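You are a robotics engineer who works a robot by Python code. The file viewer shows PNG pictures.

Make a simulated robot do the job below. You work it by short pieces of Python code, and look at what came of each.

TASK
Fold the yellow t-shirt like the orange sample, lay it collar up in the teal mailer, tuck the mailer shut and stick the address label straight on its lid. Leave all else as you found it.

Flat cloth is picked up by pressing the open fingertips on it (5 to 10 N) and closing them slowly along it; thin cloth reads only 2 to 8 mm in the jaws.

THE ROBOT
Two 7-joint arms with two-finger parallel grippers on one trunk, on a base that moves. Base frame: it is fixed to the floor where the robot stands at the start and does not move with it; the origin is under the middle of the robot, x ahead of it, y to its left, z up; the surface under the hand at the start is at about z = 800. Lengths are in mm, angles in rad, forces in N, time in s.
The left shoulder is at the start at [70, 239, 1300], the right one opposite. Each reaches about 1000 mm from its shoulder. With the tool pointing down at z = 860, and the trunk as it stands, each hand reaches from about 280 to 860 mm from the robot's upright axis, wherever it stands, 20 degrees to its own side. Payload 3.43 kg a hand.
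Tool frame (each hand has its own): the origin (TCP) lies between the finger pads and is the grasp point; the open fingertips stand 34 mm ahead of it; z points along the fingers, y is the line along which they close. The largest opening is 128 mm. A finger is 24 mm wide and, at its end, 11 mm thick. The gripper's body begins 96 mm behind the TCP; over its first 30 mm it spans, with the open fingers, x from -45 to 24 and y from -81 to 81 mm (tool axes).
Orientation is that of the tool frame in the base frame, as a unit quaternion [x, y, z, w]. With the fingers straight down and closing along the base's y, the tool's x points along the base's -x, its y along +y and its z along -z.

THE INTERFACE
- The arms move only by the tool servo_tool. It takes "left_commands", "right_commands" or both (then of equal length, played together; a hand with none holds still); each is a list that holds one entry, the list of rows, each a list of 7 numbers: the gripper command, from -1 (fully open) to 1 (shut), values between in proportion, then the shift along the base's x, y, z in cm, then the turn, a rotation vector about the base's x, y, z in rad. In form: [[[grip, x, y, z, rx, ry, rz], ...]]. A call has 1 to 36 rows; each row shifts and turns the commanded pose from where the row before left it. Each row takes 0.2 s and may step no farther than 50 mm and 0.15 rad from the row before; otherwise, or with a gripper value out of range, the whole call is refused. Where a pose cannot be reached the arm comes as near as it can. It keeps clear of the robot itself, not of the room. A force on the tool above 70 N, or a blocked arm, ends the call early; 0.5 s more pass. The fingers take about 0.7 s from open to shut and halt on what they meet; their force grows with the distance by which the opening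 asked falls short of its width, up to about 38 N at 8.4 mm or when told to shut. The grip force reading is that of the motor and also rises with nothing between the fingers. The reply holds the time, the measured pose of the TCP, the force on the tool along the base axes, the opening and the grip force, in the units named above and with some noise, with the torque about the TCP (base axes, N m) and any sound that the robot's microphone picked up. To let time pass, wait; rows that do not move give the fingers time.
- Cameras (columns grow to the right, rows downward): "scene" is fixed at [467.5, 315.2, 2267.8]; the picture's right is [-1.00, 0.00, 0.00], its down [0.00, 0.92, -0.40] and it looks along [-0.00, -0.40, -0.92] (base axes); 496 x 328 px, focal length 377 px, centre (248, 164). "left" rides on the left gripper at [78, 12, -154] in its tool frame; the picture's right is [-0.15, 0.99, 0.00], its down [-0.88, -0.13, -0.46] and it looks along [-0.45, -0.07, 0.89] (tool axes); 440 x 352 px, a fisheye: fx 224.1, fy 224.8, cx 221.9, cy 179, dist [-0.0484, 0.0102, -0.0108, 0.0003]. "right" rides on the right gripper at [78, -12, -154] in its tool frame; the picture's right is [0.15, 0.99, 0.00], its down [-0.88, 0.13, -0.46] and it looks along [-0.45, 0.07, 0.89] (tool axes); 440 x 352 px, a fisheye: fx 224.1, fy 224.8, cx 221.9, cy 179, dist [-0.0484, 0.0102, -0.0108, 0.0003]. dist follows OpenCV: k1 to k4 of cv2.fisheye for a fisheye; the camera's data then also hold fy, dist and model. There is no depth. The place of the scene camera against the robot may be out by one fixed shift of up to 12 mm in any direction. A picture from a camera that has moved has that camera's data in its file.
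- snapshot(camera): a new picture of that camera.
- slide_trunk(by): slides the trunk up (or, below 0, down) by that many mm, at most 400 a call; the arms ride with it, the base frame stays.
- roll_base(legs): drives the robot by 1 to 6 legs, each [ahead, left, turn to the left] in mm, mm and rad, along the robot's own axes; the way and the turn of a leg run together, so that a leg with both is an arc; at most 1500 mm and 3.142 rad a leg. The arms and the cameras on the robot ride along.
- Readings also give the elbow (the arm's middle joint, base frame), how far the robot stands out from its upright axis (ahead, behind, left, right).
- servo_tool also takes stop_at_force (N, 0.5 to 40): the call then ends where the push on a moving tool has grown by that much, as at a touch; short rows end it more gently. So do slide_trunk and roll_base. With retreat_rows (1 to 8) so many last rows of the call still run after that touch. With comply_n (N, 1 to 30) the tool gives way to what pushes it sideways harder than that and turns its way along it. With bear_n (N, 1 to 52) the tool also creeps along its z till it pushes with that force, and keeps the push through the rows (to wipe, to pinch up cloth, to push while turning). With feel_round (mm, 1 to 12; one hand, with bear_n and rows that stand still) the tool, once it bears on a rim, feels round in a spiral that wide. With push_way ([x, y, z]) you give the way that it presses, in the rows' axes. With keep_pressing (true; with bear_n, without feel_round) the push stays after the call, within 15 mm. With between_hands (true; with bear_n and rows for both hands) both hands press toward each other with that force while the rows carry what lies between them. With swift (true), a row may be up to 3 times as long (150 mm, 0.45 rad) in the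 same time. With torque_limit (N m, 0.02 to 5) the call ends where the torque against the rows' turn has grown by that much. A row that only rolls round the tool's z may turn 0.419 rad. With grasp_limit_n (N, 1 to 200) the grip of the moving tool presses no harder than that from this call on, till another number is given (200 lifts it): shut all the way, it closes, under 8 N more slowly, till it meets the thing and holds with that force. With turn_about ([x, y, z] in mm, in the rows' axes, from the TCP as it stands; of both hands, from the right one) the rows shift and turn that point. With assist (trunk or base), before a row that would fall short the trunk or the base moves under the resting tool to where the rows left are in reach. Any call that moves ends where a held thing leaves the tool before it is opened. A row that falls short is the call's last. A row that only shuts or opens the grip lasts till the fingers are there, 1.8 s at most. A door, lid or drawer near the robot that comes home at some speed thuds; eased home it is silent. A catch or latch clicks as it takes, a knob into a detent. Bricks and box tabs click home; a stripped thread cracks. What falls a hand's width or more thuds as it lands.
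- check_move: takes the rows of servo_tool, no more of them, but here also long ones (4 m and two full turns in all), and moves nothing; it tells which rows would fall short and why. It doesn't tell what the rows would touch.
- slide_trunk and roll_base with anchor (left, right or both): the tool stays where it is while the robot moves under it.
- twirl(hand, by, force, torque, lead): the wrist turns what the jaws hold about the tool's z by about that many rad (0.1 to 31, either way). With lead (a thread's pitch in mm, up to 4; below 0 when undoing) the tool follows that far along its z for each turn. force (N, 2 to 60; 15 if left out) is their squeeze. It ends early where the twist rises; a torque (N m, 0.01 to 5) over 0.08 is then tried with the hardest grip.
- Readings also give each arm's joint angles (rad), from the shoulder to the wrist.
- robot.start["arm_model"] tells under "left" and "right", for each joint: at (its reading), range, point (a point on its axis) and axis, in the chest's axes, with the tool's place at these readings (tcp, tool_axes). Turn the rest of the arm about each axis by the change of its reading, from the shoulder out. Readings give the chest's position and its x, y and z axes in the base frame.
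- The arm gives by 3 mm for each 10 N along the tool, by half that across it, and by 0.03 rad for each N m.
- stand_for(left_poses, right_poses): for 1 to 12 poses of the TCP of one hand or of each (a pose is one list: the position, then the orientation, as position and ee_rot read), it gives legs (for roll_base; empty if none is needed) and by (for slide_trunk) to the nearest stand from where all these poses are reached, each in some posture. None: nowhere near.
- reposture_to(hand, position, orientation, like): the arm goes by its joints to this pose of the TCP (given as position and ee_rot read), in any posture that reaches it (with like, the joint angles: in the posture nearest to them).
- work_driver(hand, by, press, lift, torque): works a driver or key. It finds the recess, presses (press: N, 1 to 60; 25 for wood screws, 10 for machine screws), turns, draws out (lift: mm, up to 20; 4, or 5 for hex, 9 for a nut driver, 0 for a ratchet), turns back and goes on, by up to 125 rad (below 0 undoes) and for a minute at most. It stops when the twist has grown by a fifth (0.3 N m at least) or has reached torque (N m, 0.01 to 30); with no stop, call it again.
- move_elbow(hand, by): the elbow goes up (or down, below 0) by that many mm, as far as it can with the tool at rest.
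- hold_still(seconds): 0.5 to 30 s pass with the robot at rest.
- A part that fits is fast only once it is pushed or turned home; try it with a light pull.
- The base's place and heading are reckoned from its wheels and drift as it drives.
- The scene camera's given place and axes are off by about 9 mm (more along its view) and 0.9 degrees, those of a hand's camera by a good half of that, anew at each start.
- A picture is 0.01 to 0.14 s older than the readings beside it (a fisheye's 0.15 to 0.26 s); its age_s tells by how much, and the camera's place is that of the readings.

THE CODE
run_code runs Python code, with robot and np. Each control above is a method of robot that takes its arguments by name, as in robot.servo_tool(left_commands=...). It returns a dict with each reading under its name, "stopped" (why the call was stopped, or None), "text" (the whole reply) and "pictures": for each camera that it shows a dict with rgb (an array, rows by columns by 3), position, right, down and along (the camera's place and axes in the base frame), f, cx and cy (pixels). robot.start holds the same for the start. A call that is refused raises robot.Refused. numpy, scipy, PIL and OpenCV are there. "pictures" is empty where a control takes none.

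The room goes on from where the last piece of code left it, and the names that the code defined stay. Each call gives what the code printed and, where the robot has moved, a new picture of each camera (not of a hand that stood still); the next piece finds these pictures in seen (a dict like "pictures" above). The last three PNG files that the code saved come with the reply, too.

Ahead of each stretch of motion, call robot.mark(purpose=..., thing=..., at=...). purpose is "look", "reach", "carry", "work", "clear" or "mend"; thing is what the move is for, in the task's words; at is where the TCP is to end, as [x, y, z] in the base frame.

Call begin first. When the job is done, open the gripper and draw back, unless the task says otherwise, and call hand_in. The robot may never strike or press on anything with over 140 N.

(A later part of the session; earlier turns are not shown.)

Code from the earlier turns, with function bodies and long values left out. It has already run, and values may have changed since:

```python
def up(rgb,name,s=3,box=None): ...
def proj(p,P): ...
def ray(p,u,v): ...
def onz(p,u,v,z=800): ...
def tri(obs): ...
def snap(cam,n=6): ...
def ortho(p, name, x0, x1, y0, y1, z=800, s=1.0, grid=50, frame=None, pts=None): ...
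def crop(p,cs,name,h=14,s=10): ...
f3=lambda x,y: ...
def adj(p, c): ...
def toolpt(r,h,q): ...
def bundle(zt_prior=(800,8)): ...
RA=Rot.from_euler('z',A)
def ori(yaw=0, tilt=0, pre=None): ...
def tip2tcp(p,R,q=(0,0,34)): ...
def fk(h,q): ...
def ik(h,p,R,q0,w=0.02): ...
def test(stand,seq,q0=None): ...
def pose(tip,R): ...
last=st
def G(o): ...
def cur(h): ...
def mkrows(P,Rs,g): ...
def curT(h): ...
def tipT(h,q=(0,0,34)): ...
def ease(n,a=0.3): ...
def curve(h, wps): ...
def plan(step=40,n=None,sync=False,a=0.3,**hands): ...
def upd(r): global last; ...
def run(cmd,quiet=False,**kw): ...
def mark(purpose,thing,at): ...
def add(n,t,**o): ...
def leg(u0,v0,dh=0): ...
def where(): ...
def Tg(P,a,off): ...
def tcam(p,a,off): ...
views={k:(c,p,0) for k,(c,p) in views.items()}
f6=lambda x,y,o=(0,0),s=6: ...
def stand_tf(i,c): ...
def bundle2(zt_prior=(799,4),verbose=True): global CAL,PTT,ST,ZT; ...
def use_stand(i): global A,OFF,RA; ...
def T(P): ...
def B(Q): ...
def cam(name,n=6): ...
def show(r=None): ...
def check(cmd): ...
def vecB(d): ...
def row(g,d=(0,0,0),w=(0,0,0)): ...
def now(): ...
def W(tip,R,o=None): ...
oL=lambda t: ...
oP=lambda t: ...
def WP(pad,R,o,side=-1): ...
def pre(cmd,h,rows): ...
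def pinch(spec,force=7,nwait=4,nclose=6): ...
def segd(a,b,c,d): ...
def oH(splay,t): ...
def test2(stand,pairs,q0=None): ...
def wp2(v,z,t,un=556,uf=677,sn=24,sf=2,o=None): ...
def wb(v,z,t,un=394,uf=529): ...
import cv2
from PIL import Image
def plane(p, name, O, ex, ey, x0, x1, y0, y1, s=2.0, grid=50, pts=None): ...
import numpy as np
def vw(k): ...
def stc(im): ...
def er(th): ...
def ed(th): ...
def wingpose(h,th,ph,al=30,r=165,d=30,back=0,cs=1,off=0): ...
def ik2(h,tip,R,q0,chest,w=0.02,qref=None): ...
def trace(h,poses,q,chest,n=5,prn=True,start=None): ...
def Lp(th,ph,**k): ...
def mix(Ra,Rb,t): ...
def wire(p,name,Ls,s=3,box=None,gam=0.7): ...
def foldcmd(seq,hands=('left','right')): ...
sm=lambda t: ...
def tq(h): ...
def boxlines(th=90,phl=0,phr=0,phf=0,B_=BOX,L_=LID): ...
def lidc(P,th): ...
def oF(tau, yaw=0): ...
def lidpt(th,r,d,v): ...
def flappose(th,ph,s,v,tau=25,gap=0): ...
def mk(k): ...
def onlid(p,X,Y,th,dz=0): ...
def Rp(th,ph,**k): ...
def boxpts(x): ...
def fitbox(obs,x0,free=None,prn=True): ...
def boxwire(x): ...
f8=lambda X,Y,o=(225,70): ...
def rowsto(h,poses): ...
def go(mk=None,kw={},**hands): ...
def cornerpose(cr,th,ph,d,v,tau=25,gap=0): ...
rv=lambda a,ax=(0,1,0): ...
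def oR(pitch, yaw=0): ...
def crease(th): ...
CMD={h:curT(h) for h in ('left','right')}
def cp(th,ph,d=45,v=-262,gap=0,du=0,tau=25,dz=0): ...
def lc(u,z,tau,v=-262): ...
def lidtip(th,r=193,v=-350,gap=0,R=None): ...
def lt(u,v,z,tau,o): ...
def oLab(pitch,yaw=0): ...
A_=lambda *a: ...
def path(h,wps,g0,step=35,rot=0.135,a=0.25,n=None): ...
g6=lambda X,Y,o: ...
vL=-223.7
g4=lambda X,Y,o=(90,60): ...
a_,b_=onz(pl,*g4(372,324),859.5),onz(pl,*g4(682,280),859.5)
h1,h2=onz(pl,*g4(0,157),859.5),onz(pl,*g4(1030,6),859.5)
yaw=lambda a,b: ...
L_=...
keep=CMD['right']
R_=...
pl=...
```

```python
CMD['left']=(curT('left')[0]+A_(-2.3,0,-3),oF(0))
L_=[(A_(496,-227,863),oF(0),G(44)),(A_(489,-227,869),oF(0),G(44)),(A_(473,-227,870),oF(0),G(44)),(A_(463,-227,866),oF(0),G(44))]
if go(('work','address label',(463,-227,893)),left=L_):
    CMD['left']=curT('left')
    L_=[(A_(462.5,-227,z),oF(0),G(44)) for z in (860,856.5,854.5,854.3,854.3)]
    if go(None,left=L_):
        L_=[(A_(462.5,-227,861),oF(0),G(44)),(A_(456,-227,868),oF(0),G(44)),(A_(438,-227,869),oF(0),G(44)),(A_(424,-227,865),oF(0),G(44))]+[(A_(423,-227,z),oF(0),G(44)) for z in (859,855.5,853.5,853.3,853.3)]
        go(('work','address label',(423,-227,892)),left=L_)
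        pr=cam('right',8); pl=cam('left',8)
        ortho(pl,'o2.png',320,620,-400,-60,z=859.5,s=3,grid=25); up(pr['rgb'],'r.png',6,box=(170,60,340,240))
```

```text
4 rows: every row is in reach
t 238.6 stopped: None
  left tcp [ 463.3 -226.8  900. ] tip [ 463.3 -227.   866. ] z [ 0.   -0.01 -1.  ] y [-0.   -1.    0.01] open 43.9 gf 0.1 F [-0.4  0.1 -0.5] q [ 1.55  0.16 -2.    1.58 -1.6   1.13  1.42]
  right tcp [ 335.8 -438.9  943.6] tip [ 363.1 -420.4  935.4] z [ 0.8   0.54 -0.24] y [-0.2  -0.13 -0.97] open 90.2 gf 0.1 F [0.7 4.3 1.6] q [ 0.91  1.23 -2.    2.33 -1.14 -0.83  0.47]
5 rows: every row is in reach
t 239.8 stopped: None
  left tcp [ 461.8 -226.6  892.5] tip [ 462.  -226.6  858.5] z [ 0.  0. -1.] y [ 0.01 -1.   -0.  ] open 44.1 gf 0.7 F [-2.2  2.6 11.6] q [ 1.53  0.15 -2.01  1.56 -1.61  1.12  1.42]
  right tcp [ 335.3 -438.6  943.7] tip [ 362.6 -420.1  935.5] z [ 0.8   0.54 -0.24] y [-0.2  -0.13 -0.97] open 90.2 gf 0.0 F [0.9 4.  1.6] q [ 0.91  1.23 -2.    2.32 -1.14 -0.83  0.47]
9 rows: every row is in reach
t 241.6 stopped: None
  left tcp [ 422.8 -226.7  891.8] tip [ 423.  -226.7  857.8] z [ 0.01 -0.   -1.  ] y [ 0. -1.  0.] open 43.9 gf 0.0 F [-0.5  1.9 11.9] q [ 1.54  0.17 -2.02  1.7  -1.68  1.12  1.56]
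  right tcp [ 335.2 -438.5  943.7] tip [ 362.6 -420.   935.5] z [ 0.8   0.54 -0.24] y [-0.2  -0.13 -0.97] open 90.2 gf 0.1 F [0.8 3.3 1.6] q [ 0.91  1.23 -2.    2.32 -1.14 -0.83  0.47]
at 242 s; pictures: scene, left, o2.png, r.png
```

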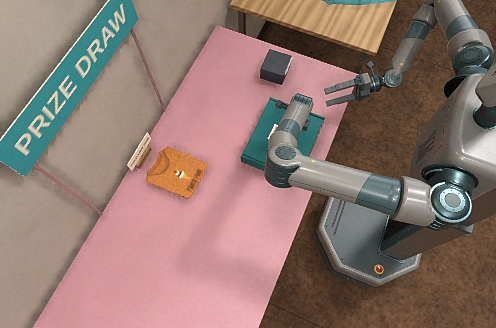

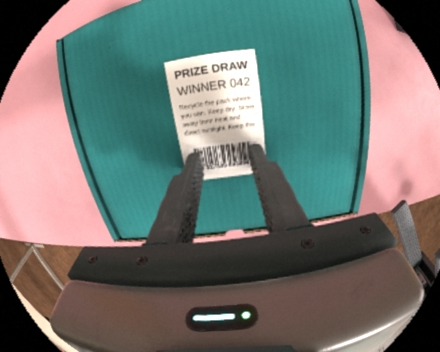

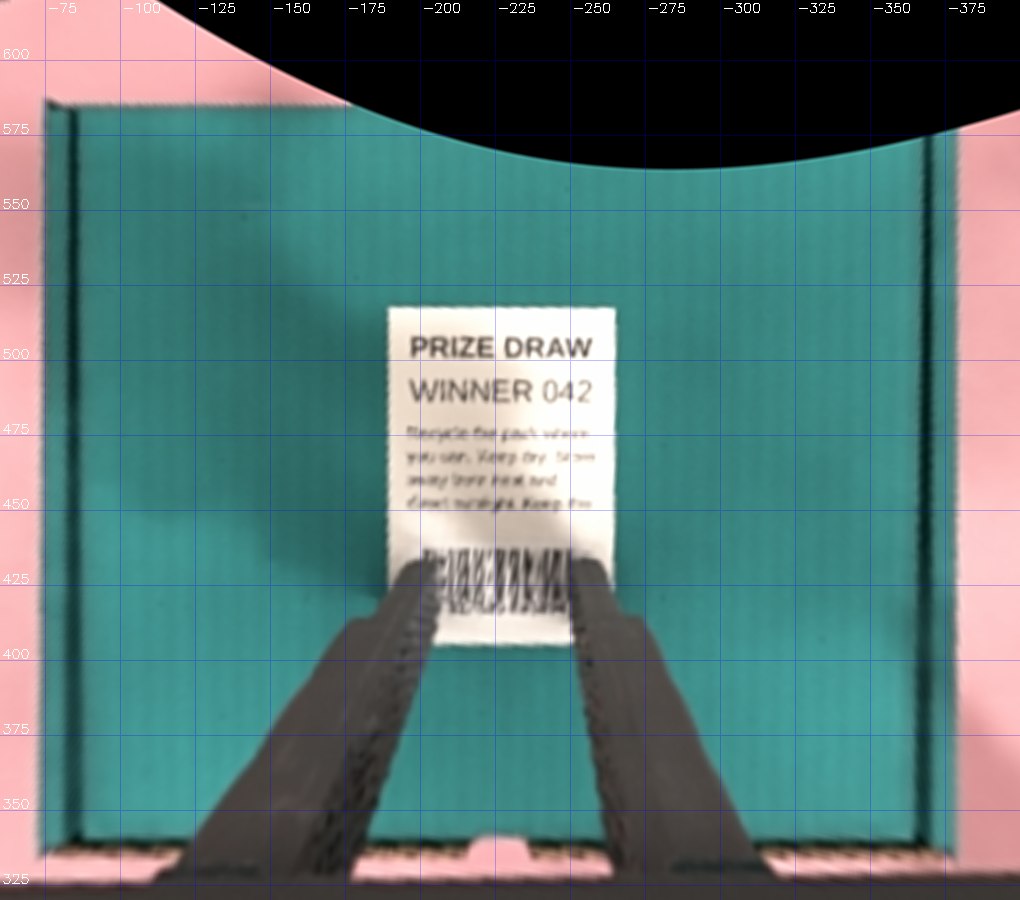

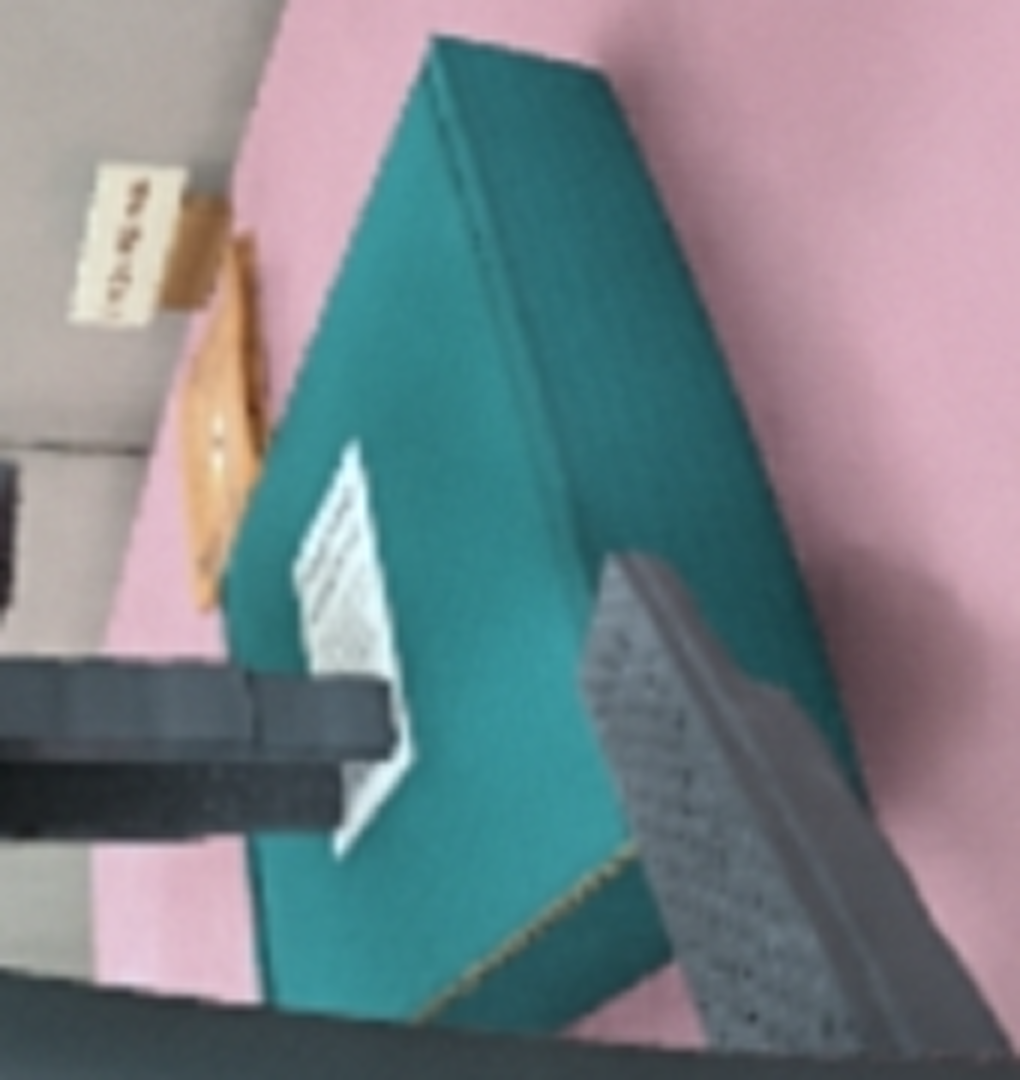

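```python
L_=path('left',[(A_(422,-225,885),oF(1),G(50)),(A_(415,-160,965),oF(6,-8),G(90)),(A_(410,10,1010),oF(8,-25),G(120))],G(44),step=38)
if go(('clear','teal mailer',tip2tcp(*L_[-1][:2])),left=L_):
    pr=cam('right',8); pl=cam('left',8); ps=cam('scene',8)
    S0raw=np.asarray(views['S0'][1]['rgb']).astype(np.uint8)
    Image.fromarray(np.vstack([cv2.resize(x,None,fx=2.2,fy=2.2,interpolation=cv2.INTER_CUBIC) for x in (S0raw,np.asarray(ps['rgb']).astype(np.uint8))])).save('s.png')
    up(pl['rgb'],'l.png',3); up(pr['rgb'],'r.png',6,box=(170,50,340,250))
```

```text
10 rows: every row is in reach
t 244.3 stopped: None
  left tcp [ 406.    12.6 1043.2] tip [ 410.2   10.6 1009.5] z [ 0.12 -0.06 -0.99] y [-0.42 -0.91  0.  ] open 119.9 gf 0.1 F [-0.3 -0.3 -0.2] q [ 1.89  0.81 -2.07  2.18 -1.66  1.14  0.9 ]
  right tcp [ 336.  -438.5  943.6] tip [ 363.3 -420.   935.4] z [ 0.8   0.54 -0.24] y [-0.2  -0.13 -0.97] open 90.2 gf 0.0 F [1.1 4.  1.3] q [ 0.91  1.23 -2.01  2.32 -1.14 -0.83  0.47]
at 244 s; pictures: scene, left, s.png, l.png, r.png
```

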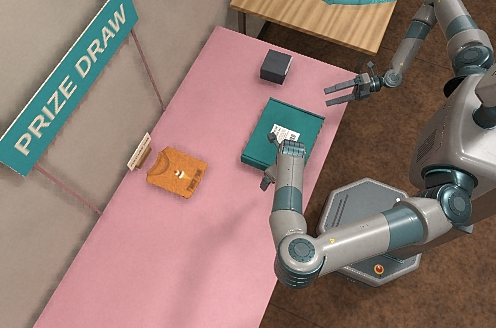

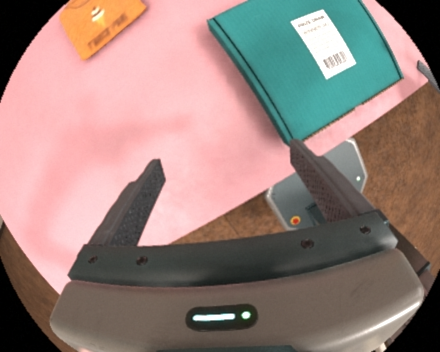

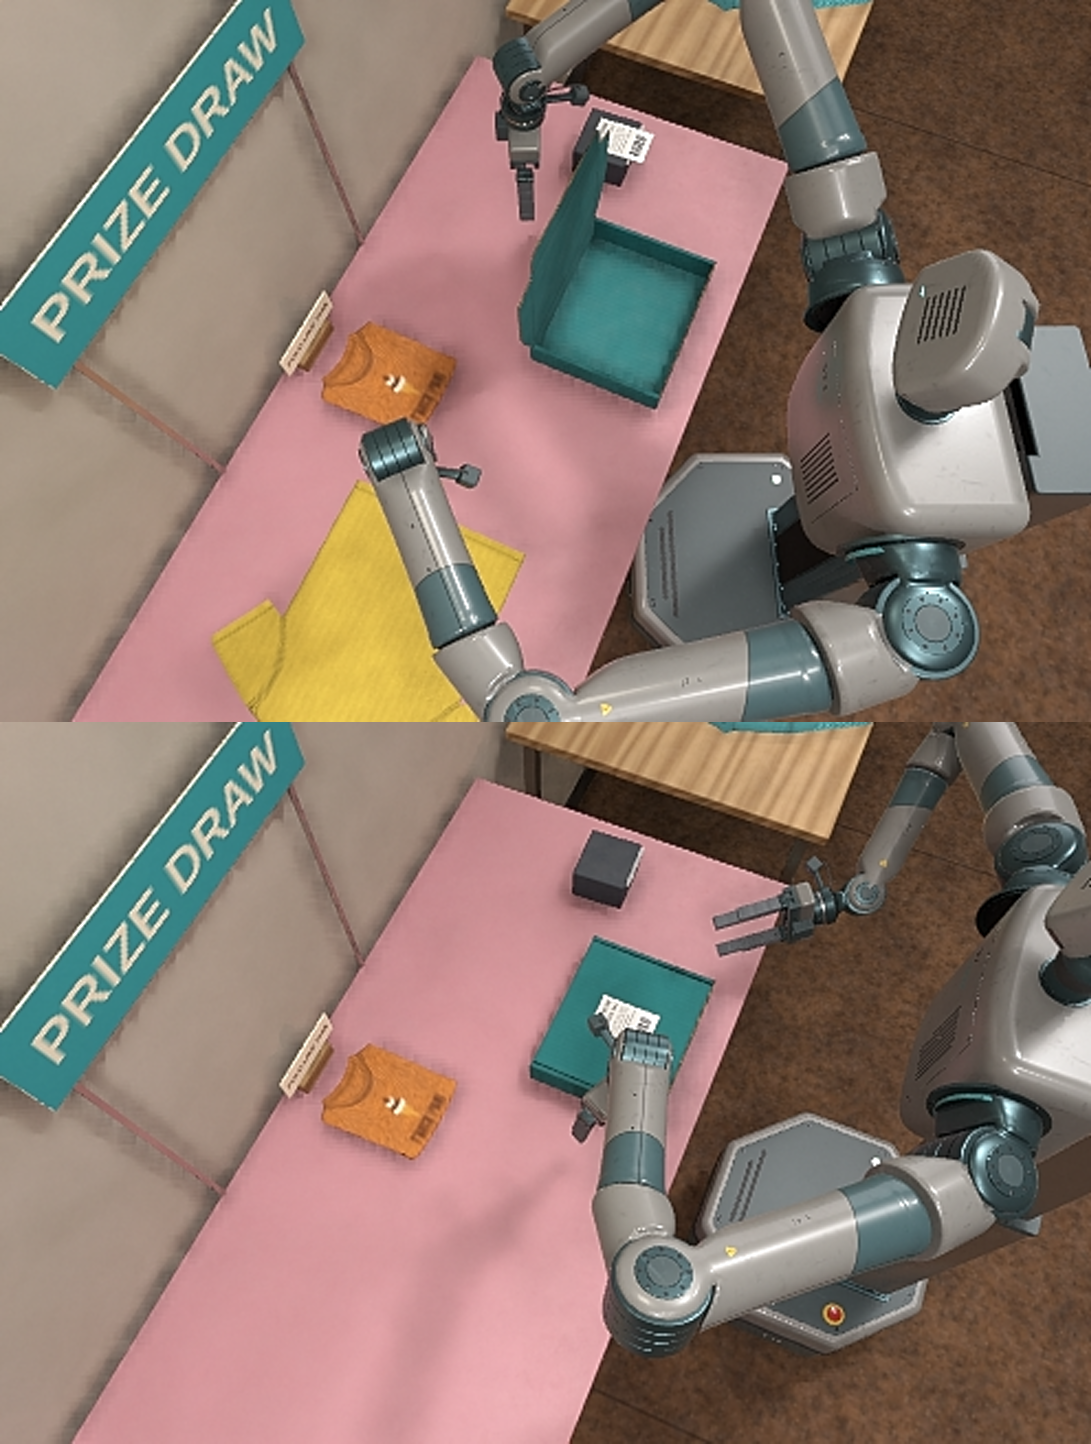

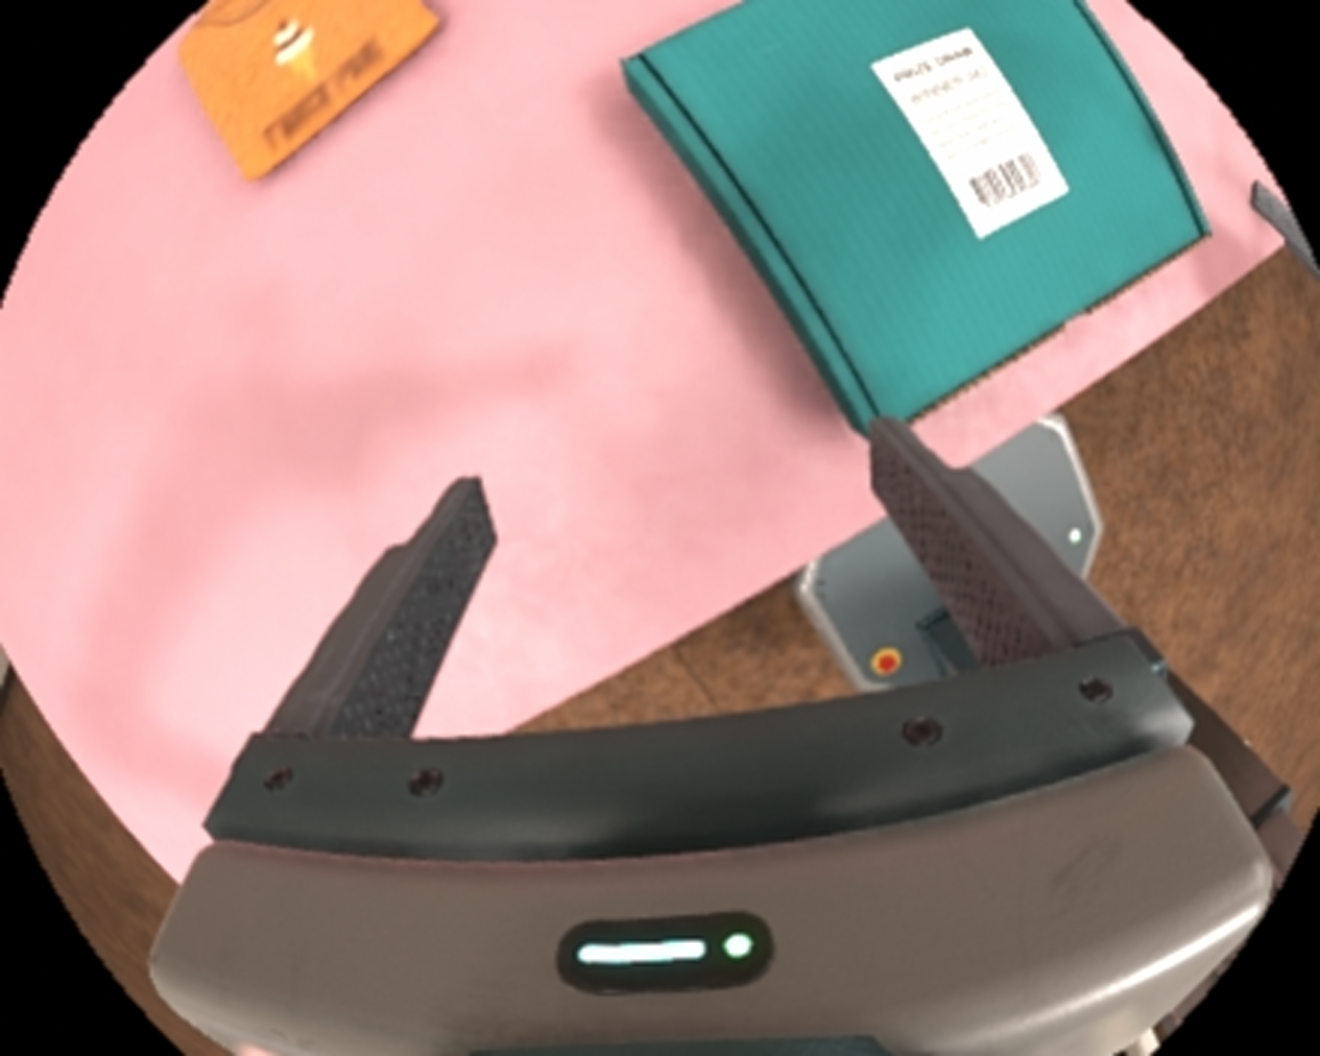

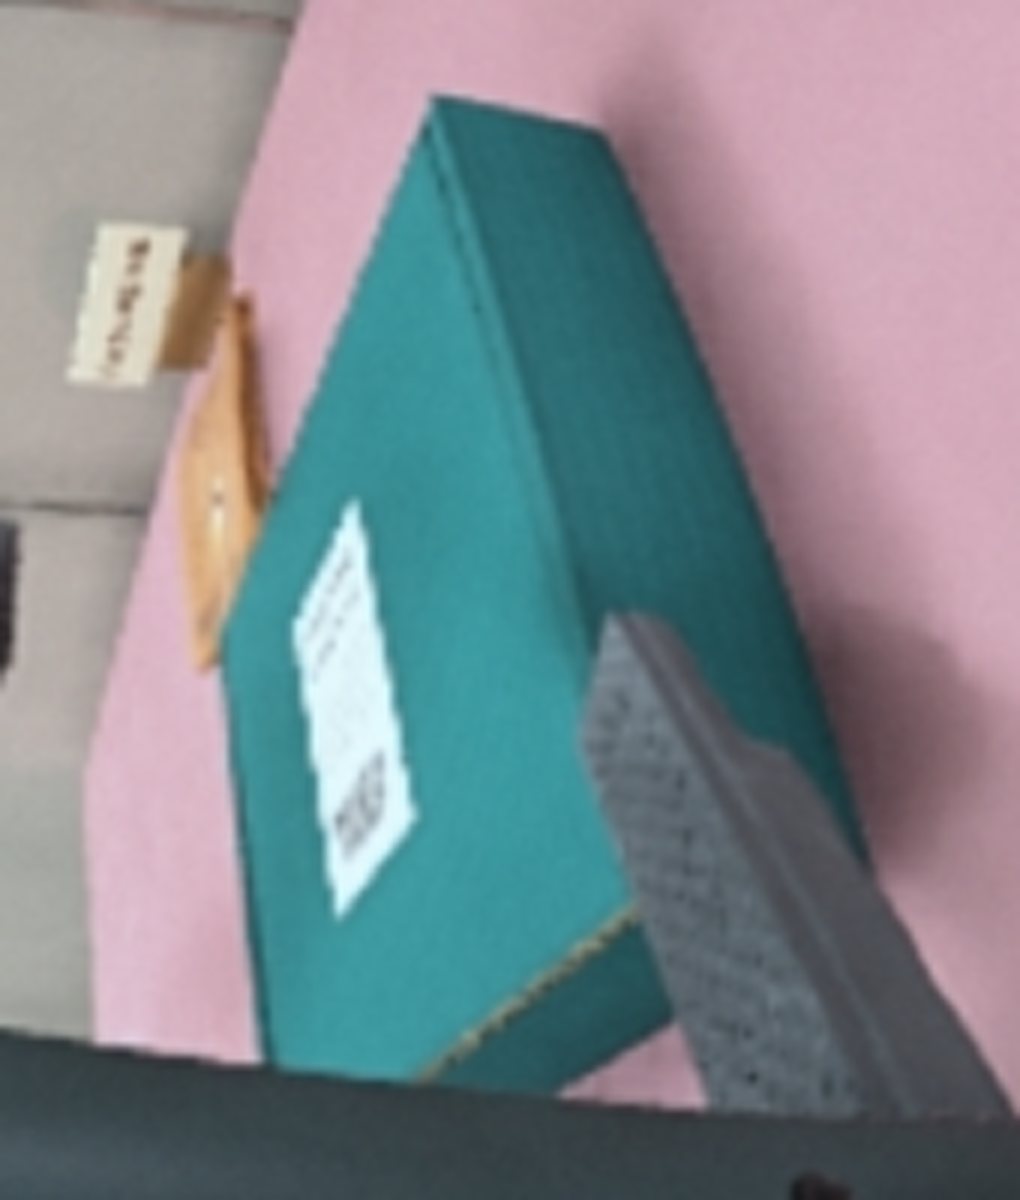

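```python
Lb=[onz(pl,*f3(*xy),859) for xy in ((873,64),(969,29),(1069,190),(980,238))]
Bx=[onz(pl,*f3(*xy),860) for xy in ((622,61),(1211,234))]
fr=[onz(pl,*f3(*xy),860) for xy in ((930,412),(1200,240))]
print(np.round(Lb,1),np.round(Bx,1))
print('label edges',round(yaw(Lb[0],Lb[1]),2),round(yaw(Lb[3],Lb[2]),2),round(yaw(Lb[0],Lb[3])+90,2),'box front',round(yaw(*fr),2))
print('label centre',np.round(np.mean(Lb,0),1),'box centre',np.round(np.mean(Bx,0),1))
```

```text
[[ 518.4 -187.3  859. ]
 [ 517.4 -261.3  859. ]
 [ 404.9 -260.7  859. ]
 [ 404.6 -184.9  859. ]] [[ 585.9  -70.2  860. ]
 [ 335.4 -373.3  860. ]]
label edges -0.82 0.22 -1.2 box front 0.2
label centre [ 461.3 -223.5  859. ] box centre [ 460.6 -221.8  860. ]
at 244 s; pictures: none, as the robot has not moved
```

Request:
hand_in()

```text
Handed in.
```

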